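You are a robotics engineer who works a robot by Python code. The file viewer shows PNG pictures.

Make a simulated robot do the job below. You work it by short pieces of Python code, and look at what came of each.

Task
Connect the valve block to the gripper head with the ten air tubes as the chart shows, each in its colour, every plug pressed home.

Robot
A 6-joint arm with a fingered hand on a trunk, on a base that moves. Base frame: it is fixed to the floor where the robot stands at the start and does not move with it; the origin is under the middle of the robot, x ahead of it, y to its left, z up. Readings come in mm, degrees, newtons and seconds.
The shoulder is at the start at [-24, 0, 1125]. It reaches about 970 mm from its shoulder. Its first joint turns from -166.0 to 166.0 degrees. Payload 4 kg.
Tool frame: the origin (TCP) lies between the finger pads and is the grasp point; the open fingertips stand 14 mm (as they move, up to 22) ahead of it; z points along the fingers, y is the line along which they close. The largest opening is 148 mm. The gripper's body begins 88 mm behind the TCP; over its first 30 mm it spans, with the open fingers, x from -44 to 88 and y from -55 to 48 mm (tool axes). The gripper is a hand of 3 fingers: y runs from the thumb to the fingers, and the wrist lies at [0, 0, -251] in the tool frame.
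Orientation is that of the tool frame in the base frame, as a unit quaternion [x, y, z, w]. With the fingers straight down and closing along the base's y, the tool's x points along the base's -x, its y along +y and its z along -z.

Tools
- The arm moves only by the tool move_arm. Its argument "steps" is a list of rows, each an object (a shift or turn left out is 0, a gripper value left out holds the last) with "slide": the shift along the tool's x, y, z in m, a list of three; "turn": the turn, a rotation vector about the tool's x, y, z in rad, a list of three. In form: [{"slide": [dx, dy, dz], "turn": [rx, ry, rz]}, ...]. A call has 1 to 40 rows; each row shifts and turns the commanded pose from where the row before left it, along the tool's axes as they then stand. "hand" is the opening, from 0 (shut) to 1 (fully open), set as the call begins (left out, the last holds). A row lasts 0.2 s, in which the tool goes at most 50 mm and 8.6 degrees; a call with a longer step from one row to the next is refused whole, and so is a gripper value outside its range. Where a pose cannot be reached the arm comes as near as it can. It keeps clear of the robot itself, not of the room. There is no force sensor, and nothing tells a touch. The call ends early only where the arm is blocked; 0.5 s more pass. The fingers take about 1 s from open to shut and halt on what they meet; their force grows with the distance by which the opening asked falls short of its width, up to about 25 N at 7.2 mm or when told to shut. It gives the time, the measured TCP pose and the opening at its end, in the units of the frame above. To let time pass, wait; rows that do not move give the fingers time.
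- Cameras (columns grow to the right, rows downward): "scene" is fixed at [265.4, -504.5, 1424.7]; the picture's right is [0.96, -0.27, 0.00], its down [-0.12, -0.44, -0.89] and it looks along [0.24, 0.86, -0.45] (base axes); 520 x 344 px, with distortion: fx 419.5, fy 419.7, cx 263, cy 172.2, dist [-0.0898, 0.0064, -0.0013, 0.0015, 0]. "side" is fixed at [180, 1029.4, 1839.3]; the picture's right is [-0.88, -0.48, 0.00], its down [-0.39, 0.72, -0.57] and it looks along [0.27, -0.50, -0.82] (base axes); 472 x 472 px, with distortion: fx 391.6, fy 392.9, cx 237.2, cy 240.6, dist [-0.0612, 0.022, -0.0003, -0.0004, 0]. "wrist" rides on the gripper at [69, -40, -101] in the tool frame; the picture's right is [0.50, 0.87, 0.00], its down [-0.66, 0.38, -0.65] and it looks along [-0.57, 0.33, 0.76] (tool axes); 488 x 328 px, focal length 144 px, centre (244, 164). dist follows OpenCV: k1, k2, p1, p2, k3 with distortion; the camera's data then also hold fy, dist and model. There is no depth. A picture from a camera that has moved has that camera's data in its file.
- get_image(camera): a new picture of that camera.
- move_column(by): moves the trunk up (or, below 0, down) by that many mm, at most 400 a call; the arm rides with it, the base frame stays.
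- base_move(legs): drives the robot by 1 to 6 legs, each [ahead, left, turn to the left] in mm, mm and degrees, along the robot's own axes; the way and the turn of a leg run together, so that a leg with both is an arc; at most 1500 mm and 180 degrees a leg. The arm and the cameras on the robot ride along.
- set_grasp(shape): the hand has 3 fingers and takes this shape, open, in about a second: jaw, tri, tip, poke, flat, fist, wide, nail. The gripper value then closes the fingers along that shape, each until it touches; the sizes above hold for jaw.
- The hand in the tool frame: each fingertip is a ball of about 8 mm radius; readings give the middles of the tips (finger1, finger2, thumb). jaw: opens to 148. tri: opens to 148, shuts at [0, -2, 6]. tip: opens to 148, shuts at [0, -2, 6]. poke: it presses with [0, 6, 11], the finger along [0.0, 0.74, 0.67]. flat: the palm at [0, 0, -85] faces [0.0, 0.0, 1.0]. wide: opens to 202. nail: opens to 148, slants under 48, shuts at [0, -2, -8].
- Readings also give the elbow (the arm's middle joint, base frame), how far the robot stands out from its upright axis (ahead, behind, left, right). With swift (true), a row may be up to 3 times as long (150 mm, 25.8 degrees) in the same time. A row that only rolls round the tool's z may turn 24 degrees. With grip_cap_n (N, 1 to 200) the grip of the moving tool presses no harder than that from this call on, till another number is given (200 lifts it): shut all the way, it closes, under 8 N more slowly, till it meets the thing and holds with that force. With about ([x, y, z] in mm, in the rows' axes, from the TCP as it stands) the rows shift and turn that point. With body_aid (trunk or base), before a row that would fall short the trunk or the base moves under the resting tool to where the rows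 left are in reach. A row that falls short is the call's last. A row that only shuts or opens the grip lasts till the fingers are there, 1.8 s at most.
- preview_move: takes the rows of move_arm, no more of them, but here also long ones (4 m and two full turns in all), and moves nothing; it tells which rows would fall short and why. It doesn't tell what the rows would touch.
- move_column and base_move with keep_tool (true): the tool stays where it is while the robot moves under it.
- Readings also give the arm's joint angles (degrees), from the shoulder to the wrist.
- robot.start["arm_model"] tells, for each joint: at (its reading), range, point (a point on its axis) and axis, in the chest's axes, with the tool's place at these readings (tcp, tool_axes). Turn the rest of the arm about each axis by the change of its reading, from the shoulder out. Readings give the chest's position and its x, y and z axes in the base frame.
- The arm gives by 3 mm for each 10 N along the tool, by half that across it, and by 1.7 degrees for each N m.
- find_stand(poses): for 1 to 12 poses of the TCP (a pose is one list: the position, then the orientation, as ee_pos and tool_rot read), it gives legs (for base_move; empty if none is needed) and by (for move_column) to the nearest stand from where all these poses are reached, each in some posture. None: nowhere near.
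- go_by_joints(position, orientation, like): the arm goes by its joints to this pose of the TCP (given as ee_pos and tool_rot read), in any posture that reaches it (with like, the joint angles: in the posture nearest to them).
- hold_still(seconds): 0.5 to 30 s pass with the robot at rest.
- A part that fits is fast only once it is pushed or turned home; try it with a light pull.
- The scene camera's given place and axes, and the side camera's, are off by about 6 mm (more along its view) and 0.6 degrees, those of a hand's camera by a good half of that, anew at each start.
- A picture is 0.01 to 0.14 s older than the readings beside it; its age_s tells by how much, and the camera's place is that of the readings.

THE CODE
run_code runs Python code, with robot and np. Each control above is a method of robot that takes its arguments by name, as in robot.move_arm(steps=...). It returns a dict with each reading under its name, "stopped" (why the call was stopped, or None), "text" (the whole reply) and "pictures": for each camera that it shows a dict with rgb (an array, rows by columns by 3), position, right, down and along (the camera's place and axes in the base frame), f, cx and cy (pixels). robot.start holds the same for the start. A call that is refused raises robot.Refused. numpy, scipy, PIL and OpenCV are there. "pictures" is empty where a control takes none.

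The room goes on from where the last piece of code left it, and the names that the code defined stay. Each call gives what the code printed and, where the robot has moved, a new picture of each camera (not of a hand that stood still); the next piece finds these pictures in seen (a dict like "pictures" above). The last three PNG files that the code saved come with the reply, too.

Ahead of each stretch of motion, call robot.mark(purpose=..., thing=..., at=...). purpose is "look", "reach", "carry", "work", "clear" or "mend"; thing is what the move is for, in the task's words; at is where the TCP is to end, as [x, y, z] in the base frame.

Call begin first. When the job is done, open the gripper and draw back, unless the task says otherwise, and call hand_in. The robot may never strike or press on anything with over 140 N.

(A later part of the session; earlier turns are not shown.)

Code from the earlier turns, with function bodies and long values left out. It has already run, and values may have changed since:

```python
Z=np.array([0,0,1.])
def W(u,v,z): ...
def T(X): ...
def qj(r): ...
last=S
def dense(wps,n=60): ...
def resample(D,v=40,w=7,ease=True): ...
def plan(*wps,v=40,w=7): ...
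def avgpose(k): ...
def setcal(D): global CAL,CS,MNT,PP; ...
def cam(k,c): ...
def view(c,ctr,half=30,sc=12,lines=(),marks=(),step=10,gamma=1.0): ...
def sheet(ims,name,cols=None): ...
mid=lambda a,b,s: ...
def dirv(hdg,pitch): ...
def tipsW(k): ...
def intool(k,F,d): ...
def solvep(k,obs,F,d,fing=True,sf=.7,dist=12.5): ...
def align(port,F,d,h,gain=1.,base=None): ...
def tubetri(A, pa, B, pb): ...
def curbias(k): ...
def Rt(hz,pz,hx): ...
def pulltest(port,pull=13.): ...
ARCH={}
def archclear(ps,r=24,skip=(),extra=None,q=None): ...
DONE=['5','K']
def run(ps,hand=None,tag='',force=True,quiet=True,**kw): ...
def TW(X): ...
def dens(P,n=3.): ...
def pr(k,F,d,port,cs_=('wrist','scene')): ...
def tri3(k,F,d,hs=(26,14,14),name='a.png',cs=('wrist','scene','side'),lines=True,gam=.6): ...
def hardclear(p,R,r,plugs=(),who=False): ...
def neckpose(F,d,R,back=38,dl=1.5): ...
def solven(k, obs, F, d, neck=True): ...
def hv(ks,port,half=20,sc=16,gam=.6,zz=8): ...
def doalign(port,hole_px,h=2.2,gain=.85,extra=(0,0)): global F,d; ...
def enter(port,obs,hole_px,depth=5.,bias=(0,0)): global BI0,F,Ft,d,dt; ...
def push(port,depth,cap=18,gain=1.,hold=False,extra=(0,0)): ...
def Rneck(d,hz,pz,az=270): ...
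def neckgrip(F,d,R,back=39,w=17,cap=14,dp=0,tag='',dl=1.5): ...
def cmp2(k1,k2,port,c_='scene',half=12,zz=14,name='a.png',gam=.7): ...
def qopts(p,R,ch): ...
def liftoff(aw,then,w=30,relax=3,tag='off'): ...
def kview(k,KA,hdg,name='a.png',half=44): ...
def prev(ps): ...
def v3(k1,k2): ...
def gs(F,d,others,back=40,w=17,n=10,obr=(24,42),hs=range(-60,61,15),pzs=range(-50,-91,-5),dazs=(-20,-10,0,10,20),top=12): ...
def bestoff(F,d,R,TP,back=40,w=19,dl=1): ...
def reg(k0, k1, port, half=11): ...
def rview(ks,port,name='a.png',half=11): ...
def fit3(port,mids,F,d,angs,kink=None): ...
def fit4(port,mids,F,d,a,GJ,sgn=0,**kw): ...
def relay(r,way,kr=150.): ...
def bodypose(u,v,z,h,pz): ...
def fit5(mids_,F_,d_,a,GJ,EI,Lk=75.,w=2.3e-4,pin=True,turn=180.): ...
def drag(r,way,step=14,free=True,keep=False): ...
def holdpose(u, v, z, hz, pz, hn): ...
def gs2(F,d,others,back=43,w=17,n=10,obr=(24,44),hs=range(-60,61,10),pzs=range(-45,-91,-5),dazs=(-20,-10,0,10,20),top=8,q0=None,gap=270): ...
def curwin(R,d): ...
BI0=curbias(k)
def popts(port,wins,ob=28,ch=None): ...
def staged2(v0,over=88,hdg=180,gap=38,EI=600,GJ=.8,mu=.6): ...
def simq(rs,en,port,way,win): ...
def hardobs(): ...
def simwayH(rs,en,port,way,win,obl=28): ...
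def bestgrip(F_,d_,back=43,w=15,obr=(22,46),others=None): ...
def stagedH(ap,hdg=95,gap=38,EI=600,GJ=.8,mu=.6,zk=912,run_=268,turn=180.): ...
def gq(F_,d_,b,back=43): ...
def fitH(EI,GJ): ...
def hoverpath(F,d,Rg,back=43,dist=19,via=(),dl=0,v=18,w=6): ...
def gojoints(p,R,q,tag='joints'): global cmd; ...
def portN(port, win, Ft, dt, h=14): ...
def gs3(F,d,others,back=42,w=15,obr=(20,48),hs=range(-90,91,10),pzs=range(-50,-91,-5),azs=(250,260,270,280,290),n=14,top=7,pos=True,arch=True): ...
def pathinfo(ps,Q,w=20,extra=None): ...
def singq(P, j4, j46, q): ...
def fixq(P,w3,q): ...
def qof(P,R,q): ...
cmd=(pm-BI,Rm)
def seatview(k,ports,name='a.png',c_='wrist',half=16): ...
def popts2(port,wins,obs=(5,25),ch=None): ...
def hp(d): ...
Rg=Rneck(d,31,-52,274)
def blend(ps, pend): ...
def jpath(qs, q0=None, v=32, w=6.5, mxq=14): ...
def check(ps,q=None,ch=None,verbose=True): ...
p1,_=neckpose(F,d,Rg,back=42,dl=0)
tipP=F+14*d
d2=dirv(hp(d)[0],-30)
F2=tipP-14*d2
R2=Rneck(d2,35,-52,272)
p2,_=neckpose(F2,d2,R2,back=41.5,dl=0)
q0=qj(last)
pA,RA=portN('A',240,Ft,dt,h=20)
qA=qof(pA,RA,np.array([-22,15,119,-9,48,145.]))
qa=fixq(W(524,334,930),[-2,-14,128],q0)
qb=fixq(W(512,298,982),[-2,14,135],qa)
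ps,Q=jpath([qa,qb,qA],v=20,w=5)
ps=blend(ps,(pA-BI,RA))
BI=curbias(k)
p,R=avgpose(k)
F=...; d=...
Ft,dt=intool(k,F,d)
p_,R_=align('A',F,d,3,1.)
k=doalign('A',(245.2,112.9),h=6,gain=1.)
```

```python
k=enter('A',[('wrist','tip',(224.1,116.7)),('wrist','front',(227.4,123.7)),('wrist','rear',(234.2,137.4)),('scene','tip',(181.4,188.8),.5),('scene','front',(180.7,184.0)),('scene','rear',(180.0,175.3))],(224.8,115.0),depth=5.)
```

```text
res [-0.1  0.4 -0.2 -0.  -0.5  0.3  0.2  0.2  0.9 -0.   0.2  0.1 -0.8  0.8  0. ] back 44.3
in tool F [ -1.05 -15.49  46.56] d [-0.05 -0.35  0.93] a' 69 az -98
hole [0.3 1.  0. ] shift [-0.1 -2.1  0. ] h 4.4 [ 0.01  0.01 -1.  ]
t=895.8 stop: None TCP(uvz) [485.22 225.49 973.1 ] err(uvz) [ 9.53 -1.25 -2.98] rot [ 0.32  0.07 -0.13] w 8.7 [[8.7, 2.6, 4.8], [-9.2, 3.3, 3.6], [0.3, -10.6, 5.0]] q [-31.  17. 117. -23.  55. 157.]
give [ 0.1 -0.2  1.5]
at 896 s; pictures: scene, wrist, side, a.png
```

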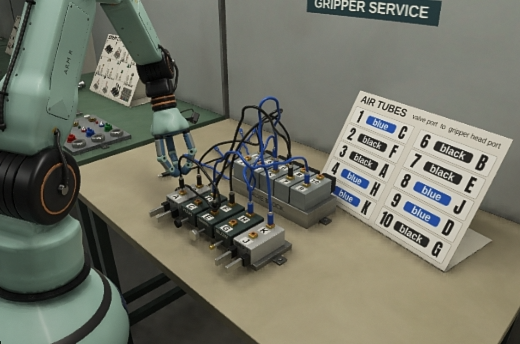

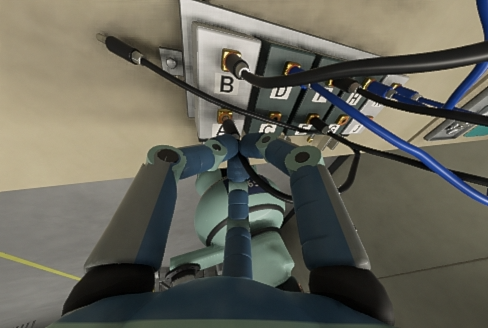

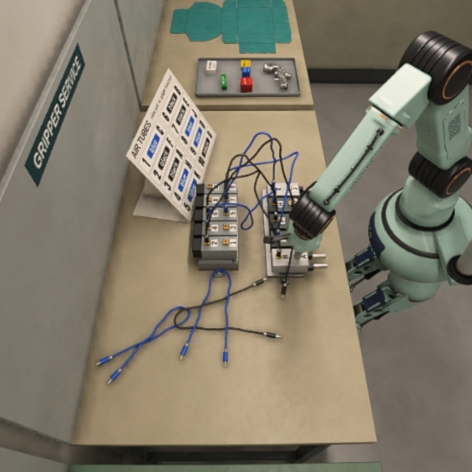

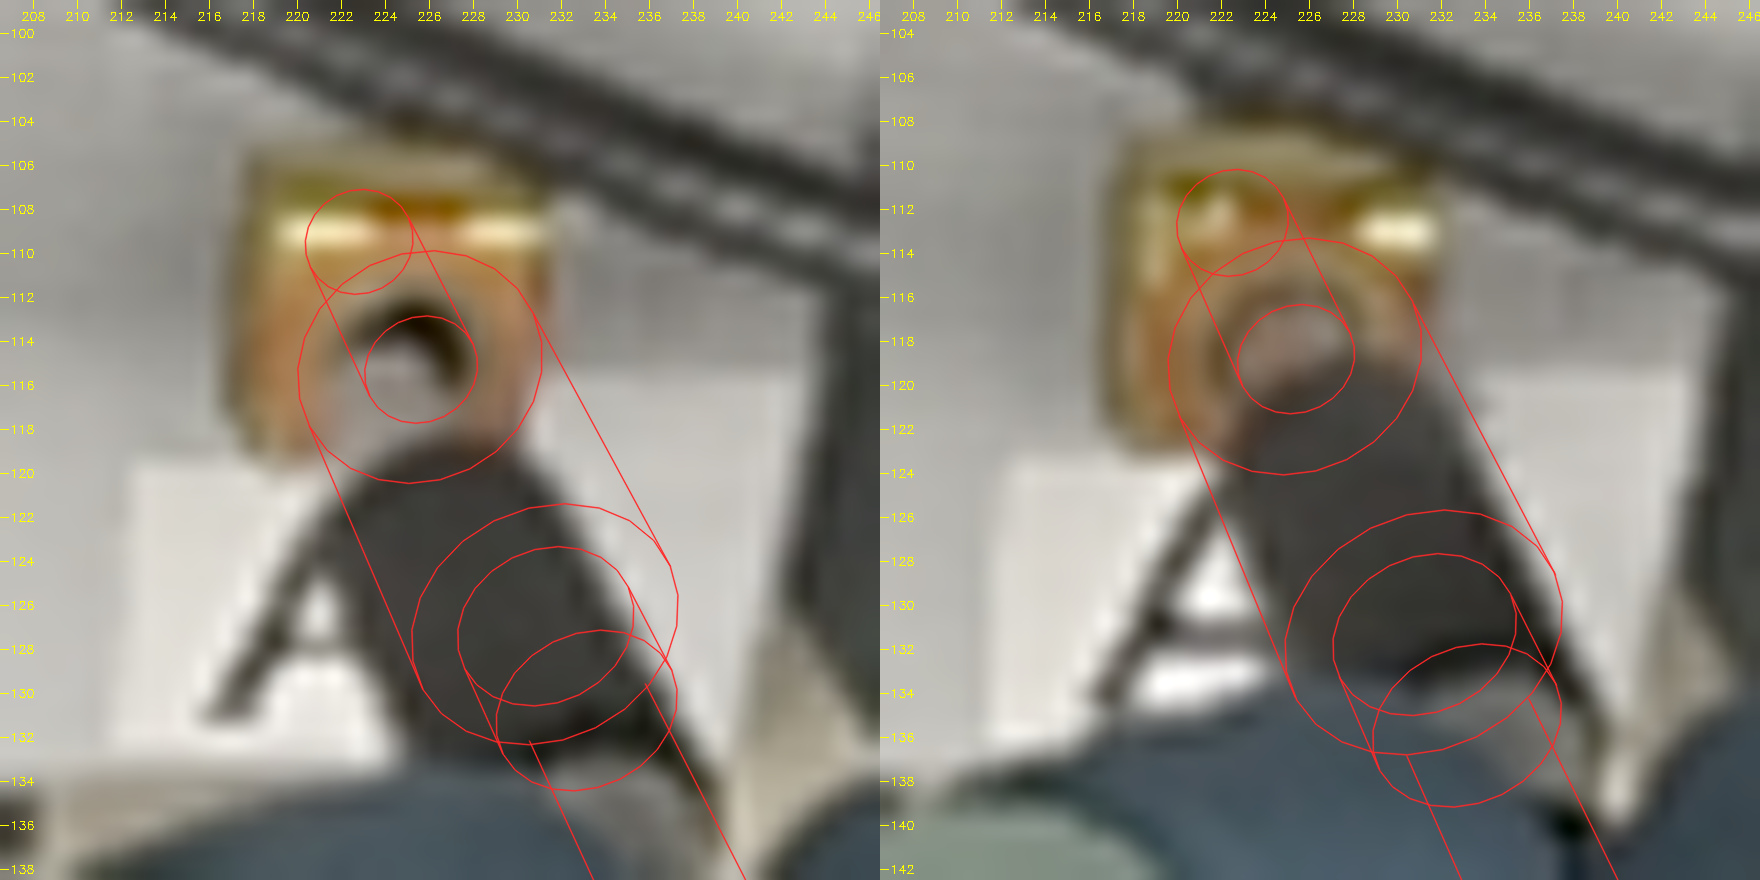

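```python
print((T(tipsW(k).mean(0))-T(PP['A'])).round(1),hp(cmd[1][:,2])); k=push('A',14,gain=.6,cap=14,extra=(.3,.7))
```

```text
[-0.7  2.2 54.7] (260, -70)
t=897.3 stop: None TCP(uvz) [485.56 225.87 961.7 ] err(uvz) [ 9.16 -0.23 -0.38] rot [ 0.12 -0.11 -0.21] w 9.2 [[9.3, 4.4, 4.0], [-9.1, 4.0, 4.1], [0.1, -9.2, 5.2]] q [-31.  19. 117. -24.  54. 157.]
give [-0.4  0.4  4.2] [[9.3, 4.4, 4.0], [-9.1, 4.0, 4.1], [0.1, -9.2, 5.2]] tips [-0.7  0.9 44. ]
at 897 s; pictures: scene, wrist, side, a.png
```

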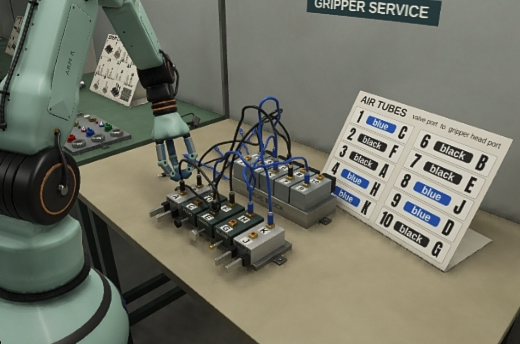

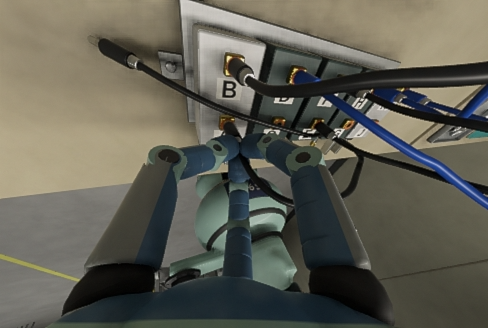

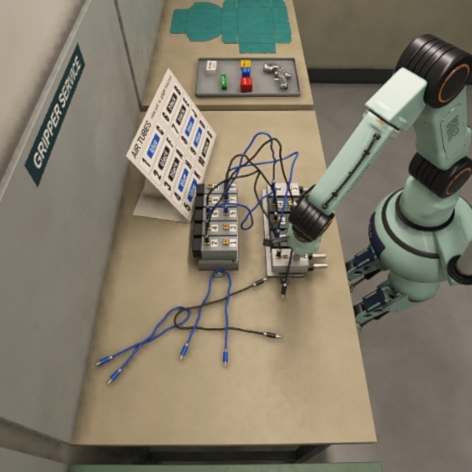

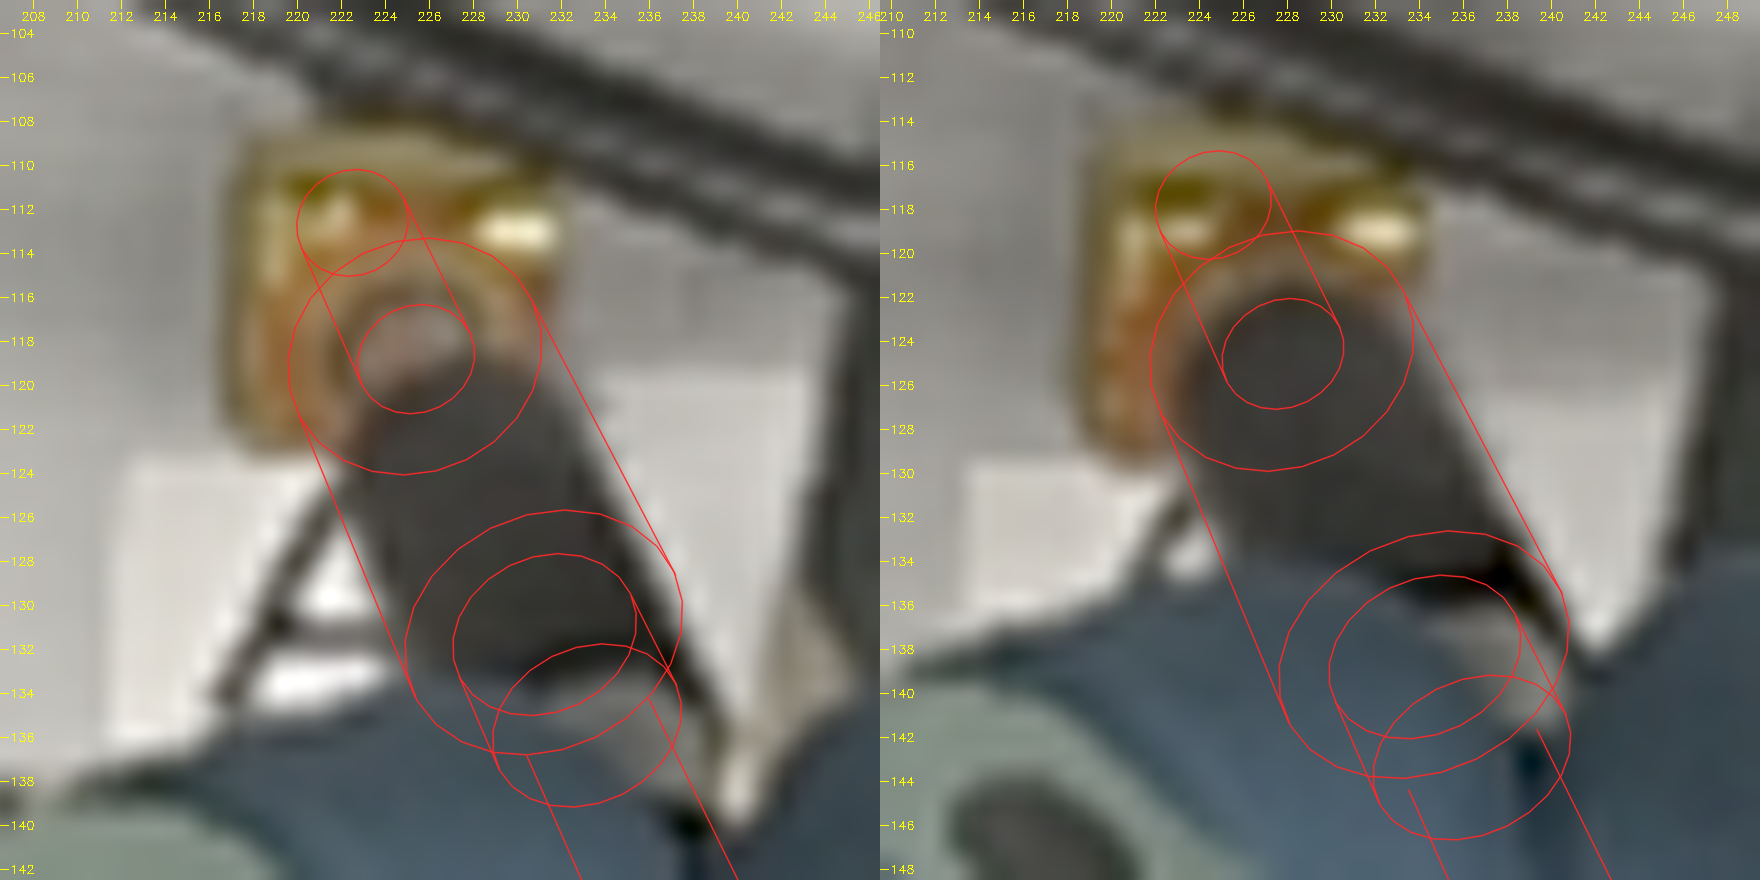

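```python
def press2(port,depth,extra=(0,0),wait=2):
    p,R=cmd; n=max(2,int(np.ceil(depth/2.6))); e=W(extra[0],extra[1],0)
    kk=run([(p-Z*depth*t+e*t,R) for t in [0]*wait+list(np.linspace(0,1,n+1)[1:])+[1]],hand=0,tag='press'+port,grip_cap_n=18); print('give',T(curbias(kk)-BI0).round(1),last['fingertips'],'tips',(T(tipsW(kk).mean(0))-T(PP[port])).round(1)); hv([k,kk],port,sc=22); return kk
k=press2('A',11,extra=(.6,0))
```

```text
t=899.3 stop: None TCP(uvz) [486.86 226.98 954.5 ] err(uvz) [9.87 0.87 3.42] rot [ 0.07 -0.21 -0.19] w 10.2 [[8.8, 4.8, 3.9], [-9.4, 4.4, 4.2], [0.5, -8.3, 3.6]] q [-31.  20. 117. -24.  53. 158.]
give [-0.6  1.   7.9] [[8.8, 4.8, 3.9], [-9.4, 4.4, 4.2], [0.5, -8.3, 3.6]] tips [-0.6  1.3 37.3]
at 899 s; pictures: scene, wrist, side, a.png
```

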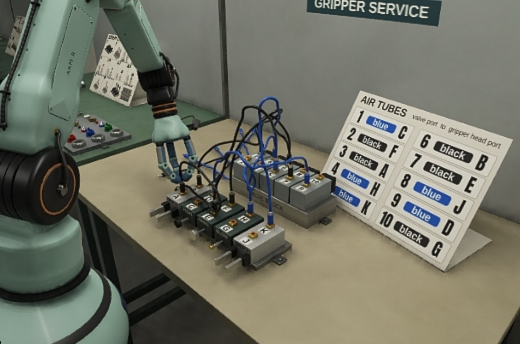

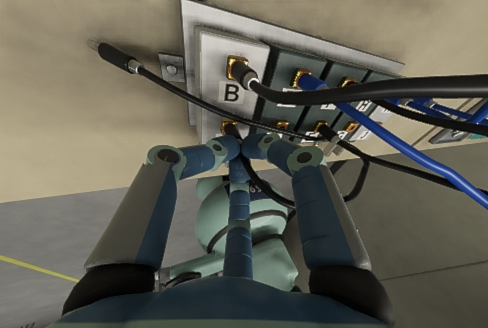

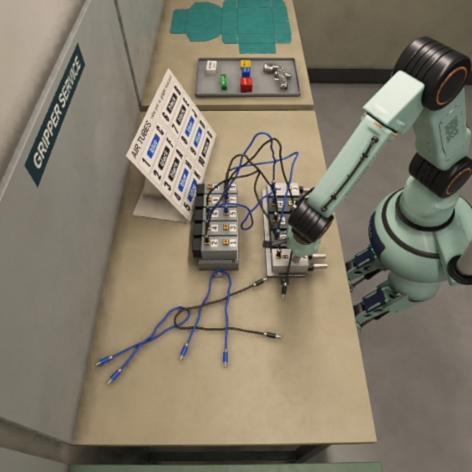

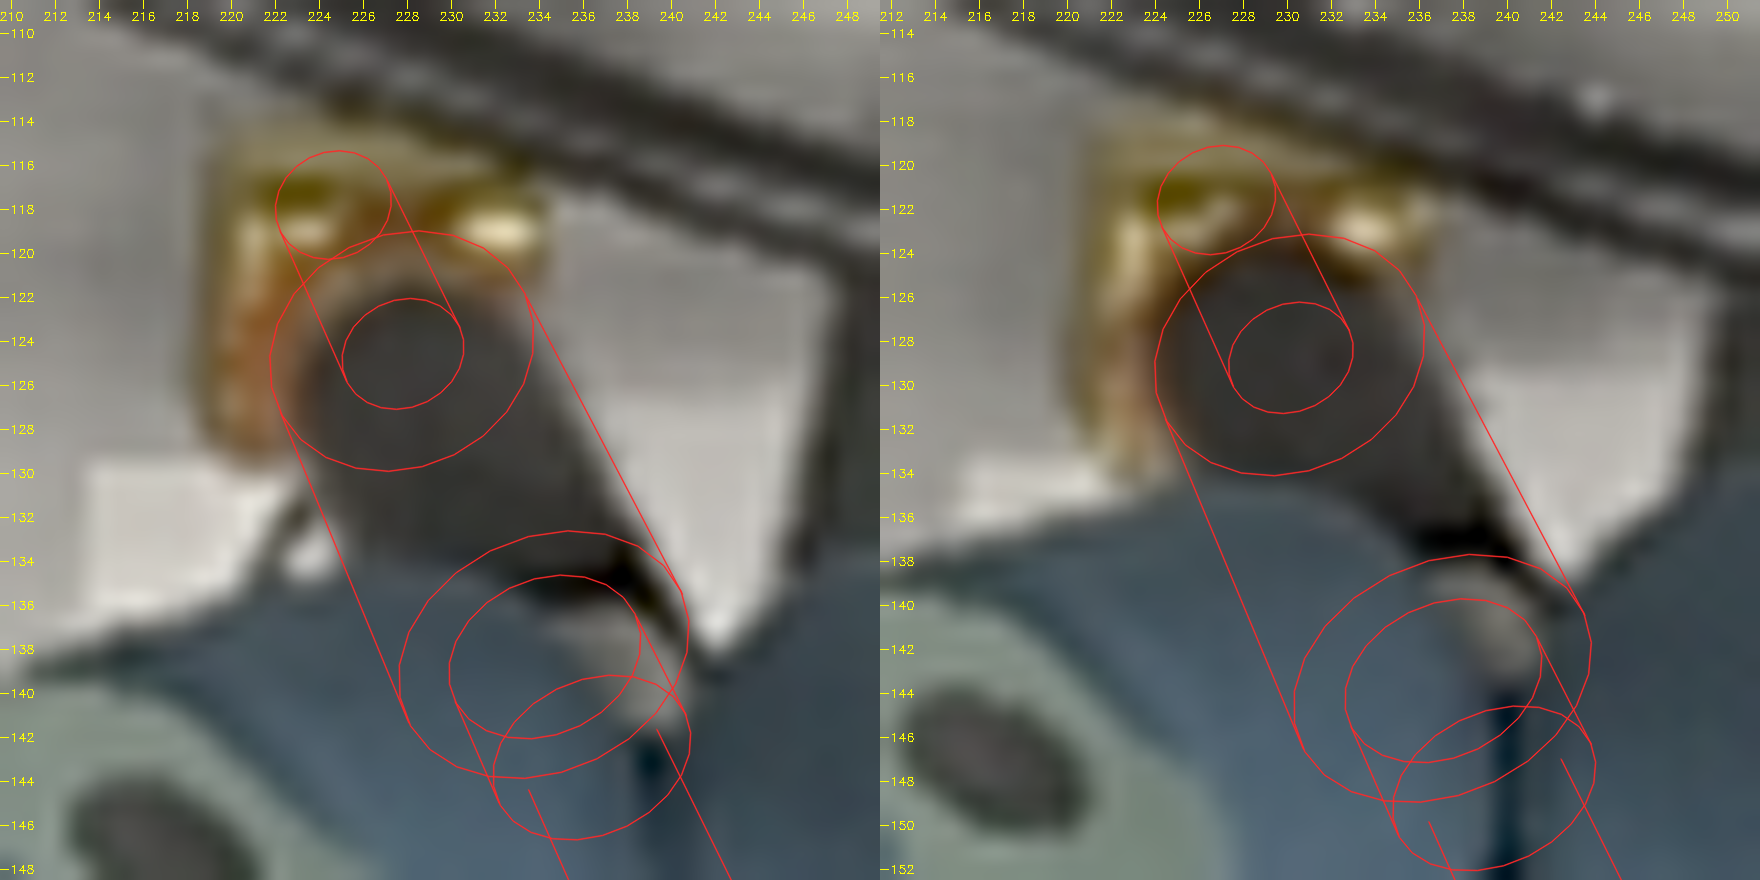

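```python
p,R=cmd; k0=run([(p-Z*1.8,R)]*2,tag='pressA2'); print('give',T(curbias(k0)-BI0).round(1))
k=pulltest('A',18.5); print(last['fingertips'],'tips',(T(tipsW(k).mean(0))-T(PP['A'])).round(1)); hv([k0,k],'A',sc=22)
cs=cam(k,'scene'); sd=cam(k,'side'); cw=cam(k,'wrist')
sheet([view(cs,(200,180),40,10,gamma=.7,step=10),view(sd,(290,255),50,8,gamma=.7,step=10)],'b.png',2)
```

```text
t=899.9 stop: None TCP(uvz) [486.87 227.2  955.5 ] err(uvz) [9.88 1.09 6.22] rot [ 0.07 -0.21 -0.19] w 10.4 [[8.8, 4.8, 3.9], [-9.4, 4.4, 4.2], [0.5, -8.3, 3.6]] q [-31.  20. 117. -24.  53. 158.]
give [-0.   0.9  9.5]
t=901.1 stop: None TCP(uvz) [486.47 223.41 963.4 ] err(uvz) [ 9.48 -2.69 -4.38] rot [ 0.23 -0.13 -0.09] w 7.8 [[9.1, 4.3, 5.1], [-8.5, 4.1, 4.9], [0.1, -9.9, 5.7]] q [-31.  18. 117. -24.  54. 157.]
pull give [ 0.8 -1.4  0.1]
[[9.1, 4.3, 5.1], [-8.5, 4.1, 4.9], [0.1, -9.9, 5.7]] tips [ 1.2 -0.9 44.8]
at 901 s; pictures: scene, wrist, side, a.png, b.png
```

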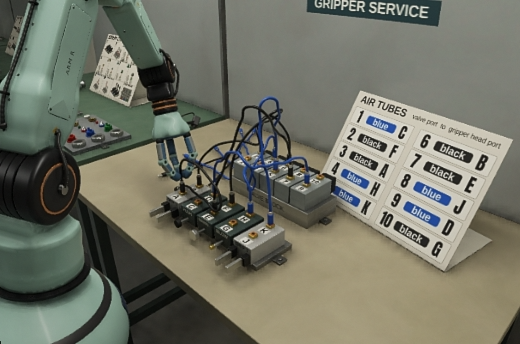

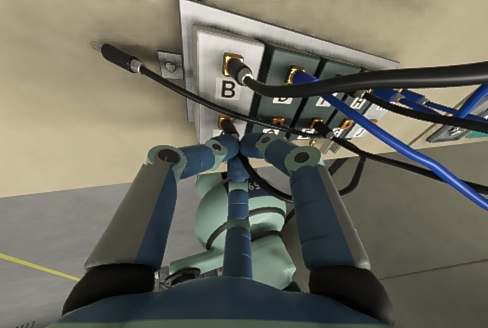

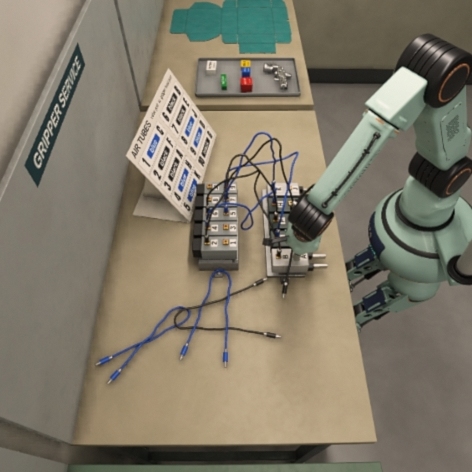

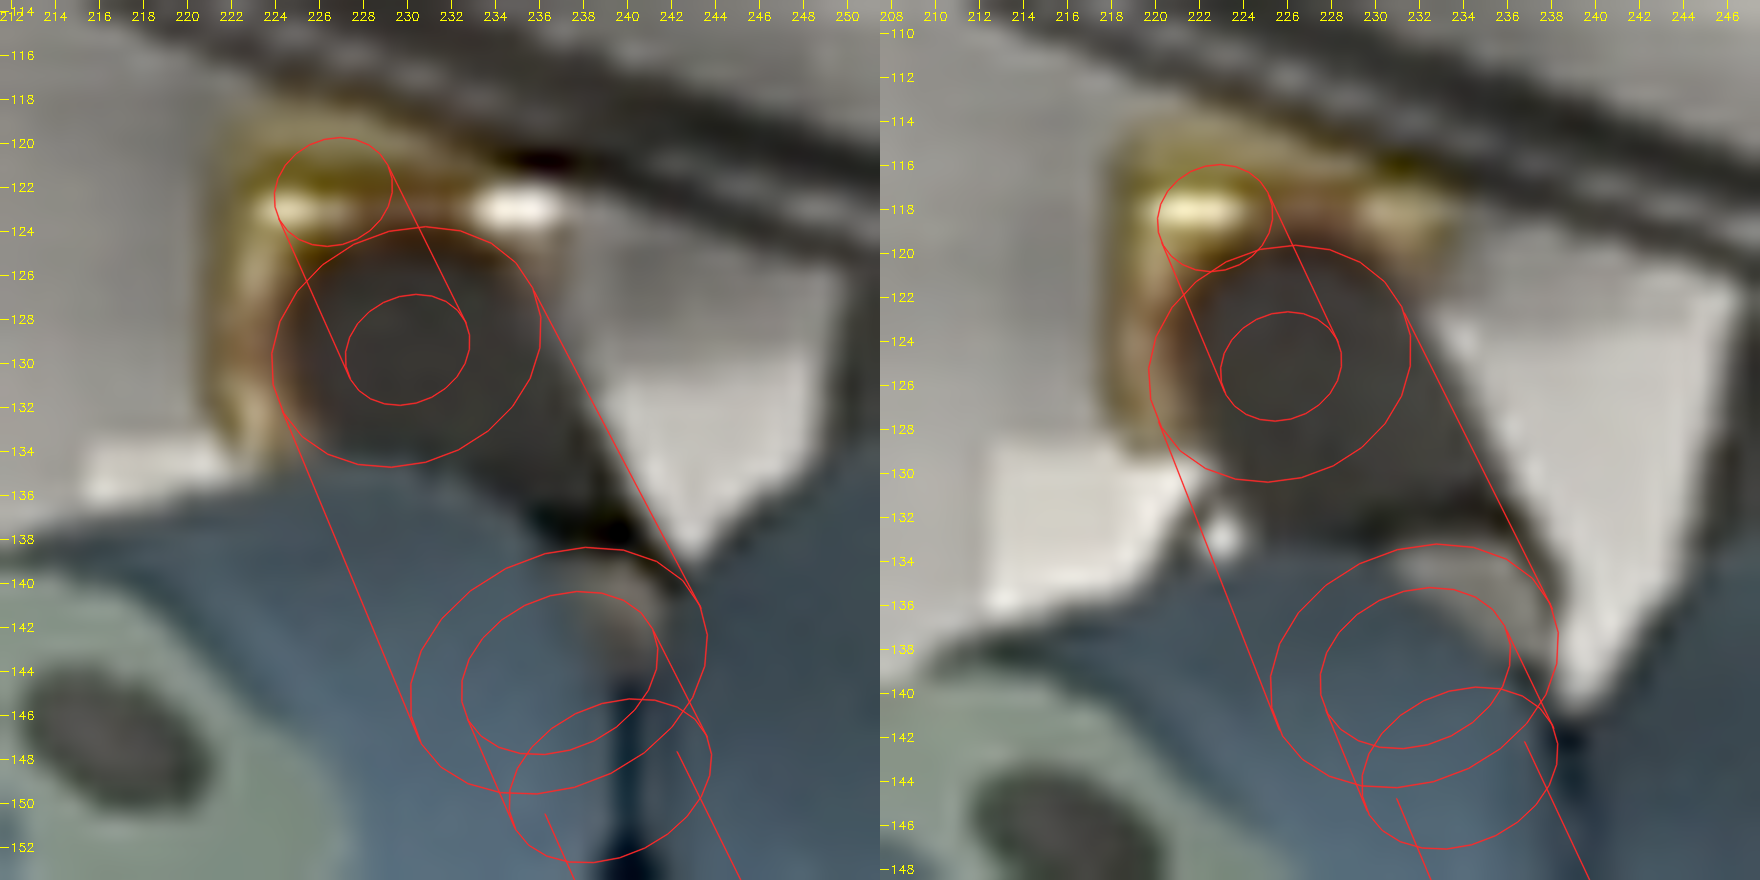

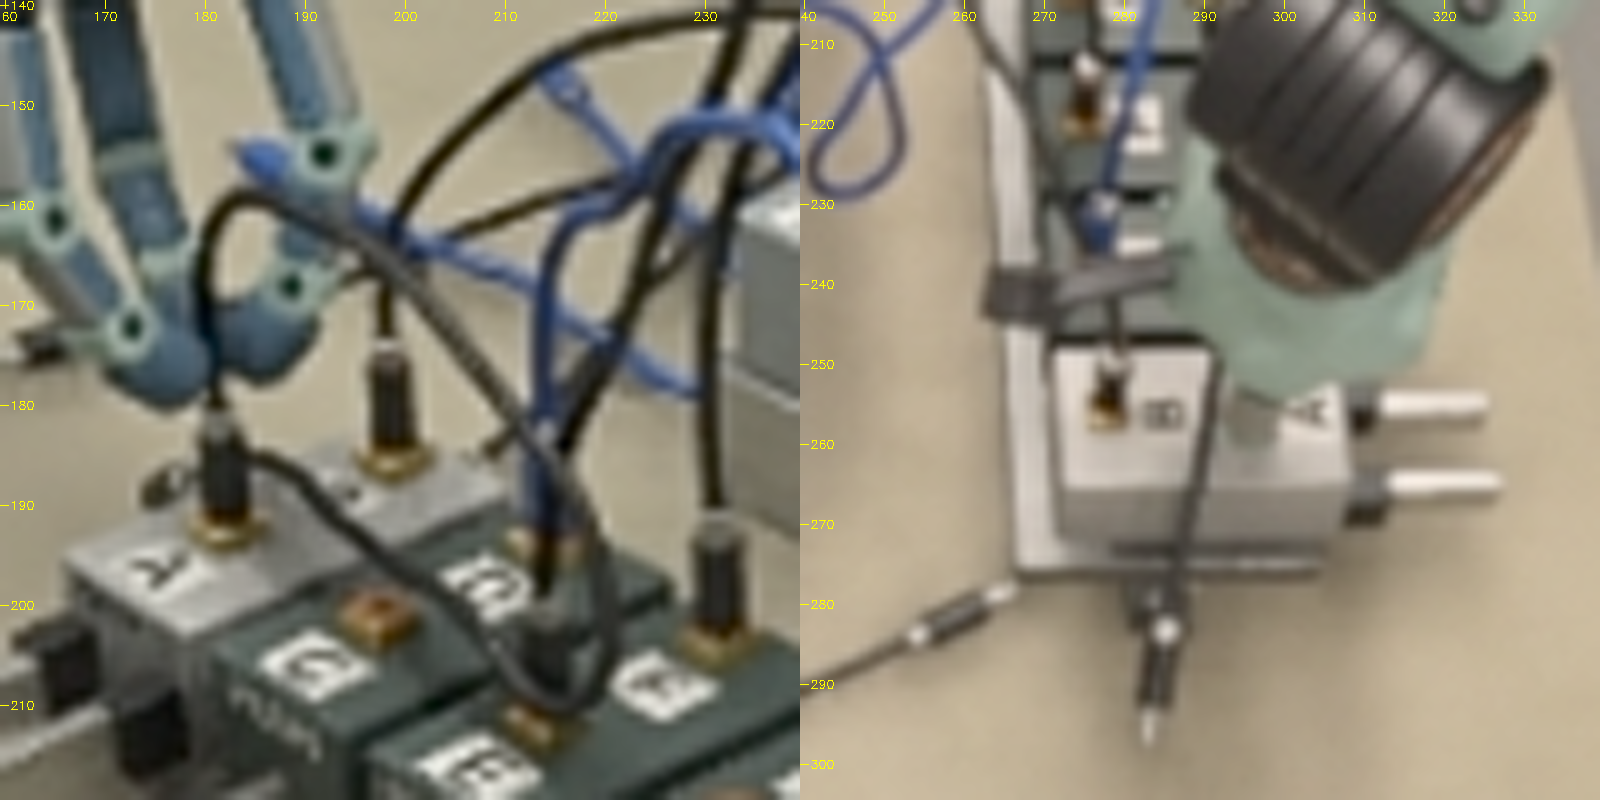

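```python
p,R=cmd; k0=k; k=run([(p+Z*3.2,R)]*2,tag='pullA2'); print('give',T(curbias(k)-BI0).round(1),last['fingertips'],'tips',(T(tipsW(k).mean(0))-T(PP['A'])).round(1)); seatview(k,['A','B','D'],half=24)
```

```text
t=902.0 stop: None TCP(uvz) [487.93 225.   965.3 ] err(uvz) [10.94 -1.11 -5.68] rot [ 0.23 -0.13 -0.09] w 7.3 [[9.3, 3.1, 4.4], [-9.6, 2.7, 4.1], [0.1, -9.9, 5.7]] q [-30.  18. 117. -24.  54. 157.]
give [ 1.5 -0.8 -1.4] [[9.3, 3.1, 4.4], [-9.6, 2.7, 4.1], [0.1, -9.9, 5.7]] tips [ 2.   0.8 46.6]
at 902 s; pictures: scene, wrist, side, a.png
```

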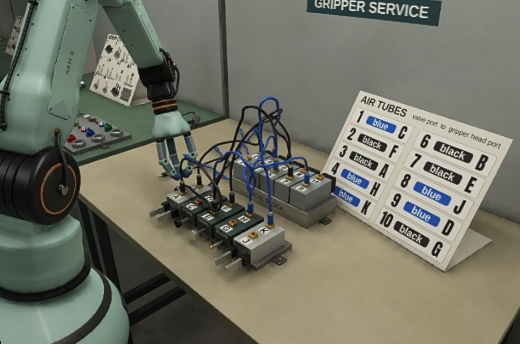

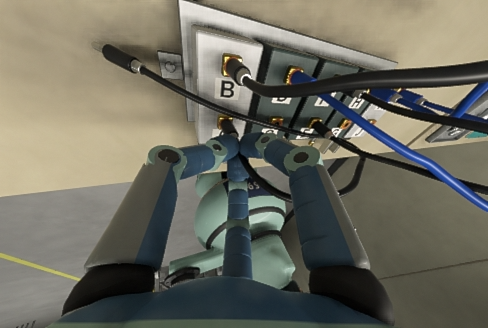

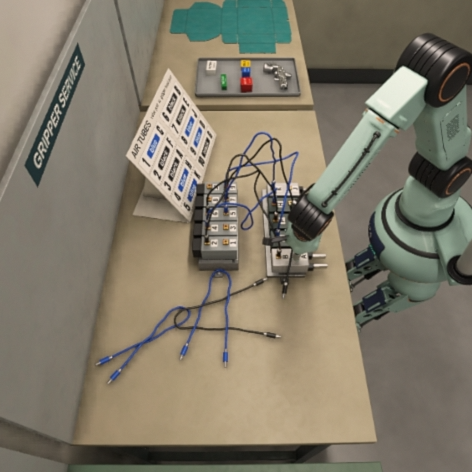

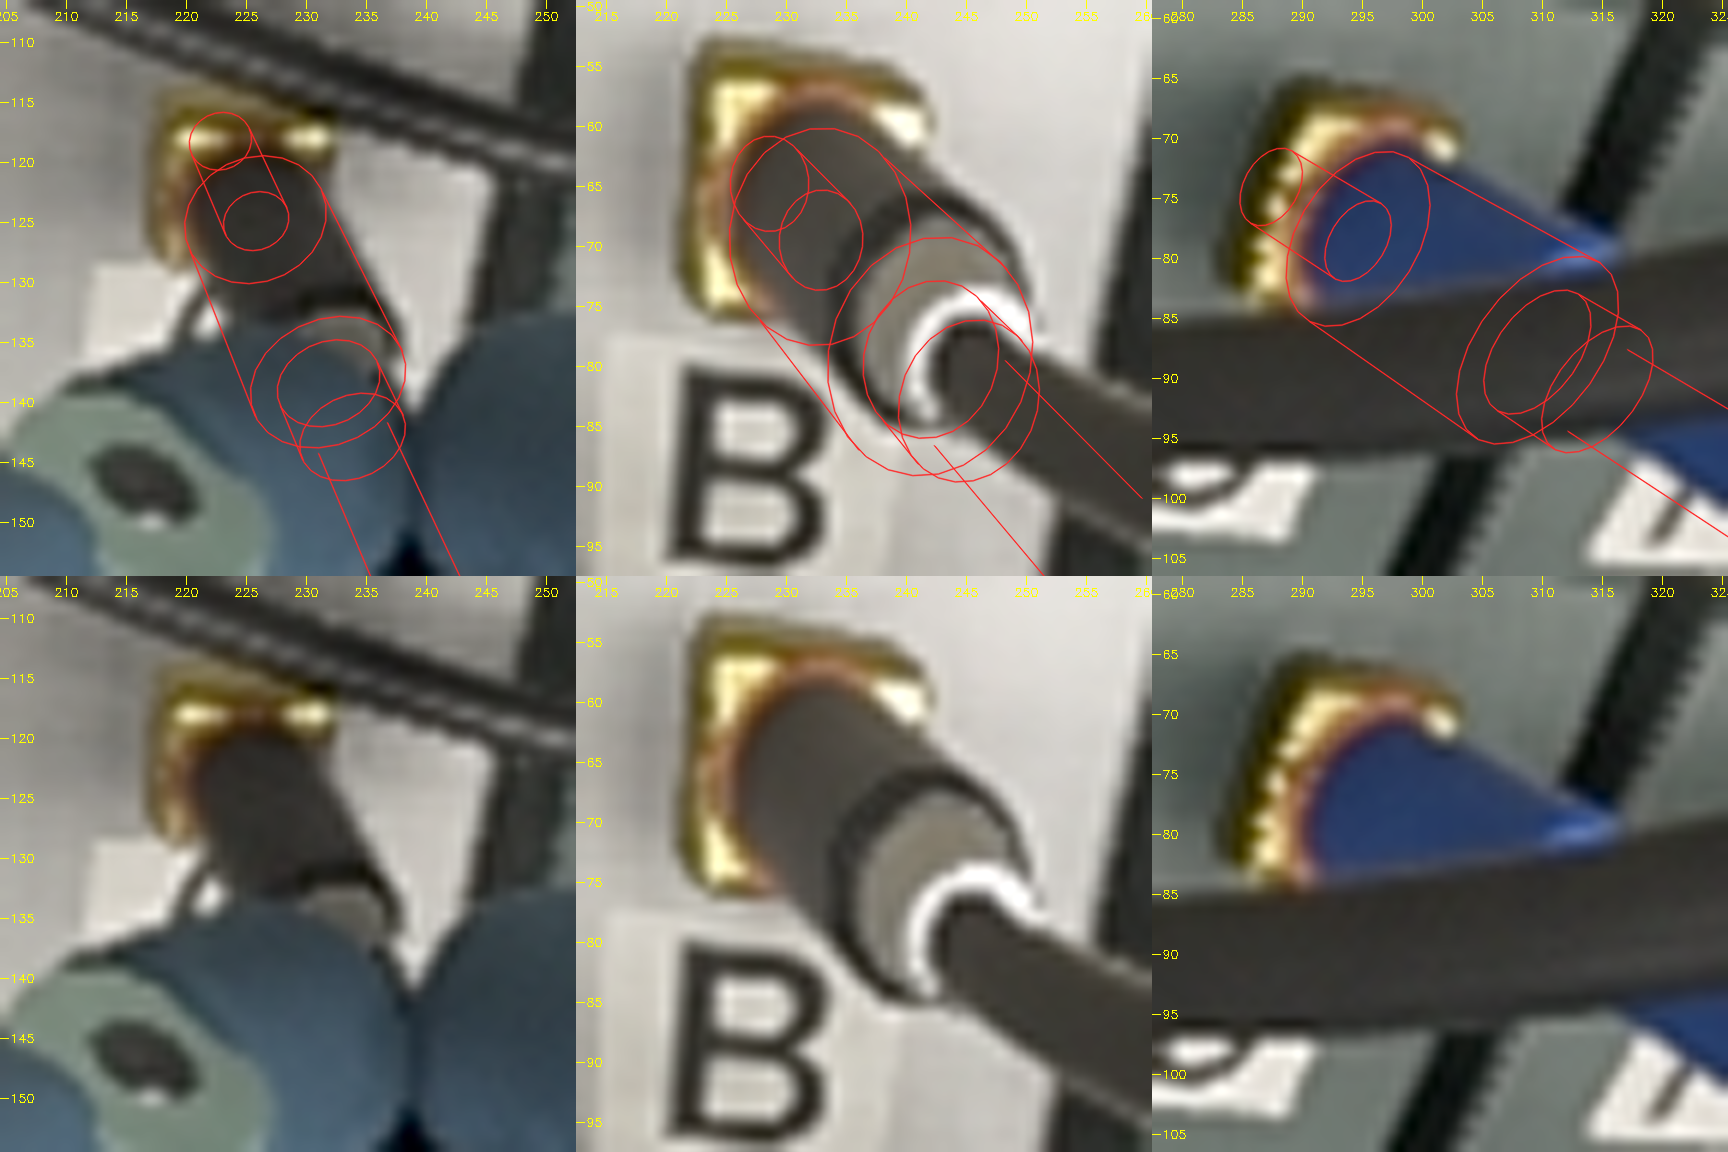

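```python
DONE.append('A'); BI=BI0.copy()
p,R=cmd; pe=W(498,305,1005)-BI; R1=Rt(260,-84,-12)
robot.mark(purpose='clear',thing='plug in port A',at=[float(x) for x in pe+BI])
ps=[(p-Z*2.5,R)]*2+resample(dense([(p-Z*2.5,R),(p+W(1,6,12),R),(p+W(5,32,28),mid(R,R1,.3)),(pe,R1)]),20,6)
k=run(ps,hand=26/148,tag='offA'); BI=curbias(k)
cs=cam(k,'scene'); sd=cam(k,'side'); cw=cam(k,'wrist')
sheet([view(cs,(195,185),40,8,gamma=.6,step=5),view(sd,(295,255),50,6,gamma=.6,step=10),view(cw,(250,120),80,4,gamma=.7,step=10)],'b.png',3)
```

```text
t=904.2 stop: None TCP(uvz) [ 498.97  305.15 1004.7 ] err(uvz) [10.21 -0.24 -4.72] rot [-0.29  0.04 -0.49] w 26.7 [[17.6, 11.0, 6.3], [-18.8, 10.7, 6.3], [-0.5, -21.6, 6.4]] q [-33.  14. 112. -11.  52. 143.]
at 904 s; pictures: scene, wrist, side, b.png
```

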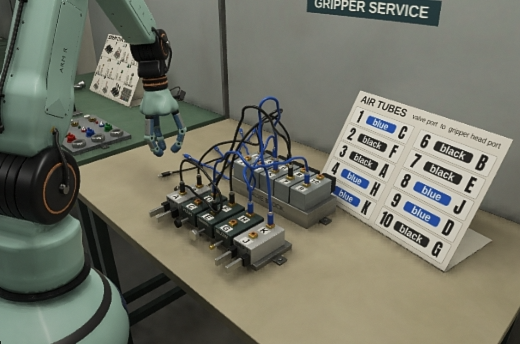

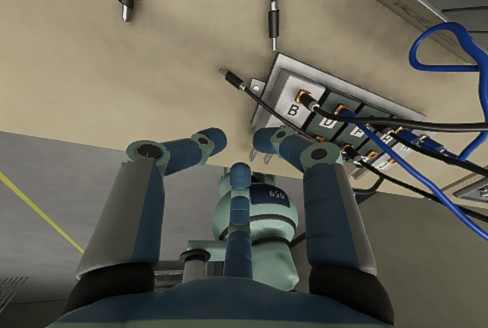

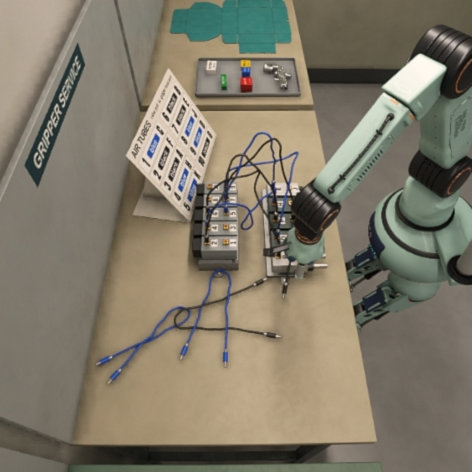

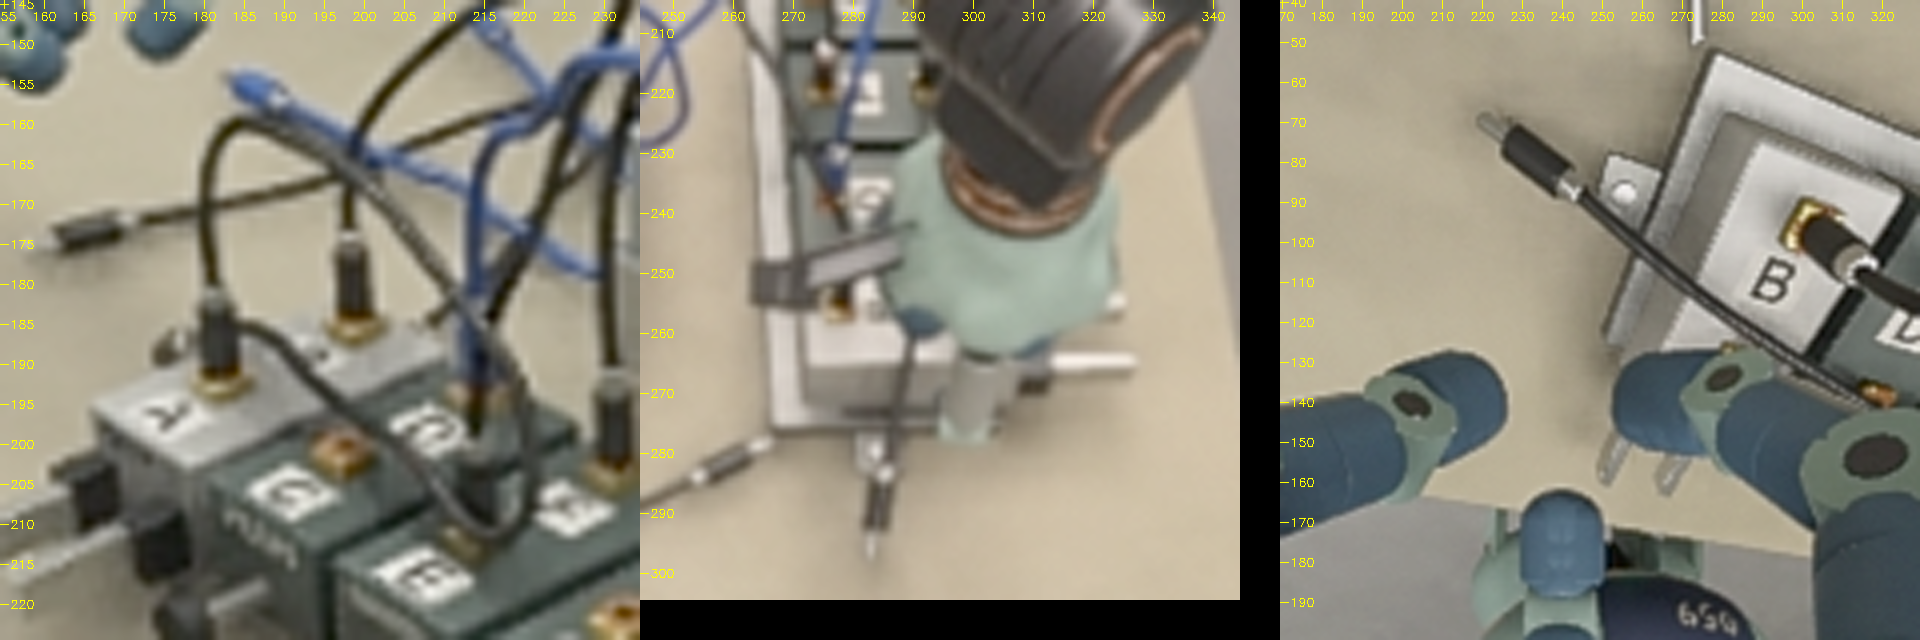

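```python
F,d=solvep(k,[('wrist','tip',(220.2,68.8)),('wrist','front',(227,73.8)),('wrist','rear',(239.2,83.6)),('wrist','end',(243.4,87)),('side','tip',(283.0,297.0),.6),('side','front',(283.6,292.7),.5),('side','rear',(284.9,284.9),.5),('scene','front',(175.8,188.0),.7)],W(522,316,860),dirv(80,-30),fing=False); print(T(F),hp(d),T(F+14*d))
leg=tubetri(cw,[(250,92.5),(260,101),(270,110),(285,122),(300,132),(315,139)],cs,[(176,188),(180,186),(185,185),(189,186.5),(193,190.5),(198,195),(204,200),(210,207),(215,211)])
tri3(k,F,d,hs=(24,14,14))
other=TW(dens(np.array([[486,224,945],[484,222,975],[478,205,1000],[465,160,995],[450,100,965],[445,70,935]]),5))
allo=np.vstack([other,ARCH['6B']])
gs3(F,d,allo,obr=(20,50),pzs=range(-55,-91,-5))
```

```text
res [ 0.1  0.3  0.1  1.   0.4  0.8 -0.6 -0.2 -1.2  1.6 -1.3  0.9 -1.7 -0.4  0.1 -0.4]
[527.23 320.48 868.89] (81, -44) [528.82 330.42 859.17]
(250, 92.5) [520. 287. 890.] 0.1
(260, 101) [515. 272. 898.] 0.1
(270, 110) [511. 257. 908.] 0.1
(285, 122) [505. 233. 919.] 0.1
(300, 132) [499. 208. 925.] 0.1
(315, 139) [494. 176. 923.] 0.0
wrist {'tip': (220.3, 68.9), 'front': (227.1, 74.3), 'rear': (239.4, 84.0), 'end': (243.1, 86.9)}
scene {'tip': (174.7, 189.4), 'front': (175.9, 187.7), 'rear': (178.0, 184.8), 'end': (178.6, 183.9)}
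side {'tip': (282.3, 298.0), 'front': (282.9, 293.1), 'rear': (284.1, 284.7), 'end': (284.4, 282.3)}
   (7.0, 10.9, 9.2, 32, 61, -75, 270, ('head', 'f1.9')) [[-21, 20, 127, 27, 16, 87], [-21, 20, 127, -153, -16, -93]] [18]
   (7.0, 10.2, 9.9, 31, 71, -75, 270, ('head', 'f0.7')) [[-20, 21, 126, 29, 19, 88], [-20, 21, 126, -151, -19, -92]] [14]
   (7.0, 9.6, 9.9, 34, 51, -75, 270, ('head', 'f1.9')) [[-22, 20, 128, 20, 13, 91], [-22, 20, 128, -160, -13, -89]] [21]
   (7.0, 7.7, 11.4, 31, 81, -75, 270, ('head', 'f0.8')) [[-19, 22, 124, 29, 23, 91], [-19, 22, 124, -151, -23, -89]] [11]
   (6.8, 9.0, 11.7, 36, 41, -75, 270, ('head', 'f1.9')) [[-24, 19, 129, 8, 10, 102]] [24]
   (6.7, 11.5, 19.6, 36, 71, -80, 270, ('head', 'f0.7')) [[-22, 22, 123, 12, 22, 108]] [20]
   (6.7, 10.0, 19.2, 36, 81, -80, 270, ('head', 'f0.7')) [[-22, 22, 122, 14, 25, 108]] [19]
   (6.7, 8.8, 18.2, 36, 91, -80, 270, ('head', 'f0.7')) [[-21, 23, 120, 15, 27, 109]] [18]
   (6.6, 13.0, 19.2, 37, 61, -80, 270, ('head', 'f0.7')) [[-23, 21, 124, 9, 20, 109]] [22]
   (6.6, 7.8, 17.4, 37, 101, -80, 270, ('head', 'f0.7')) [[-21, 23, 119, 15, 30, 111]] [17]
   (6.5, 14.6, 19.6, 38, 51, -80, 270, ('head', 'f0.7')) [[-24, 21, 125, 5, 19, 112]] [23]
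   (6.5, 7.0, 17.3, 38, 111, -80, 270, ('head', 'f0.7')) [[-21, 24, 117, 14, 32, 114]] [17]
   (6.4, 9.1, 14.7, 38, 31, -75, 270, ('head', 'f1.9')) [[-26, 19, 130, -11, 9, 121]] [27]
   (6.3, 14.2, 20.7, 39, 41, -80, 270, ('head', 'f1.8')) [[-25, 21, 125, -1, 18, 117]] [25]
at 904 s; pictures: a.png
```

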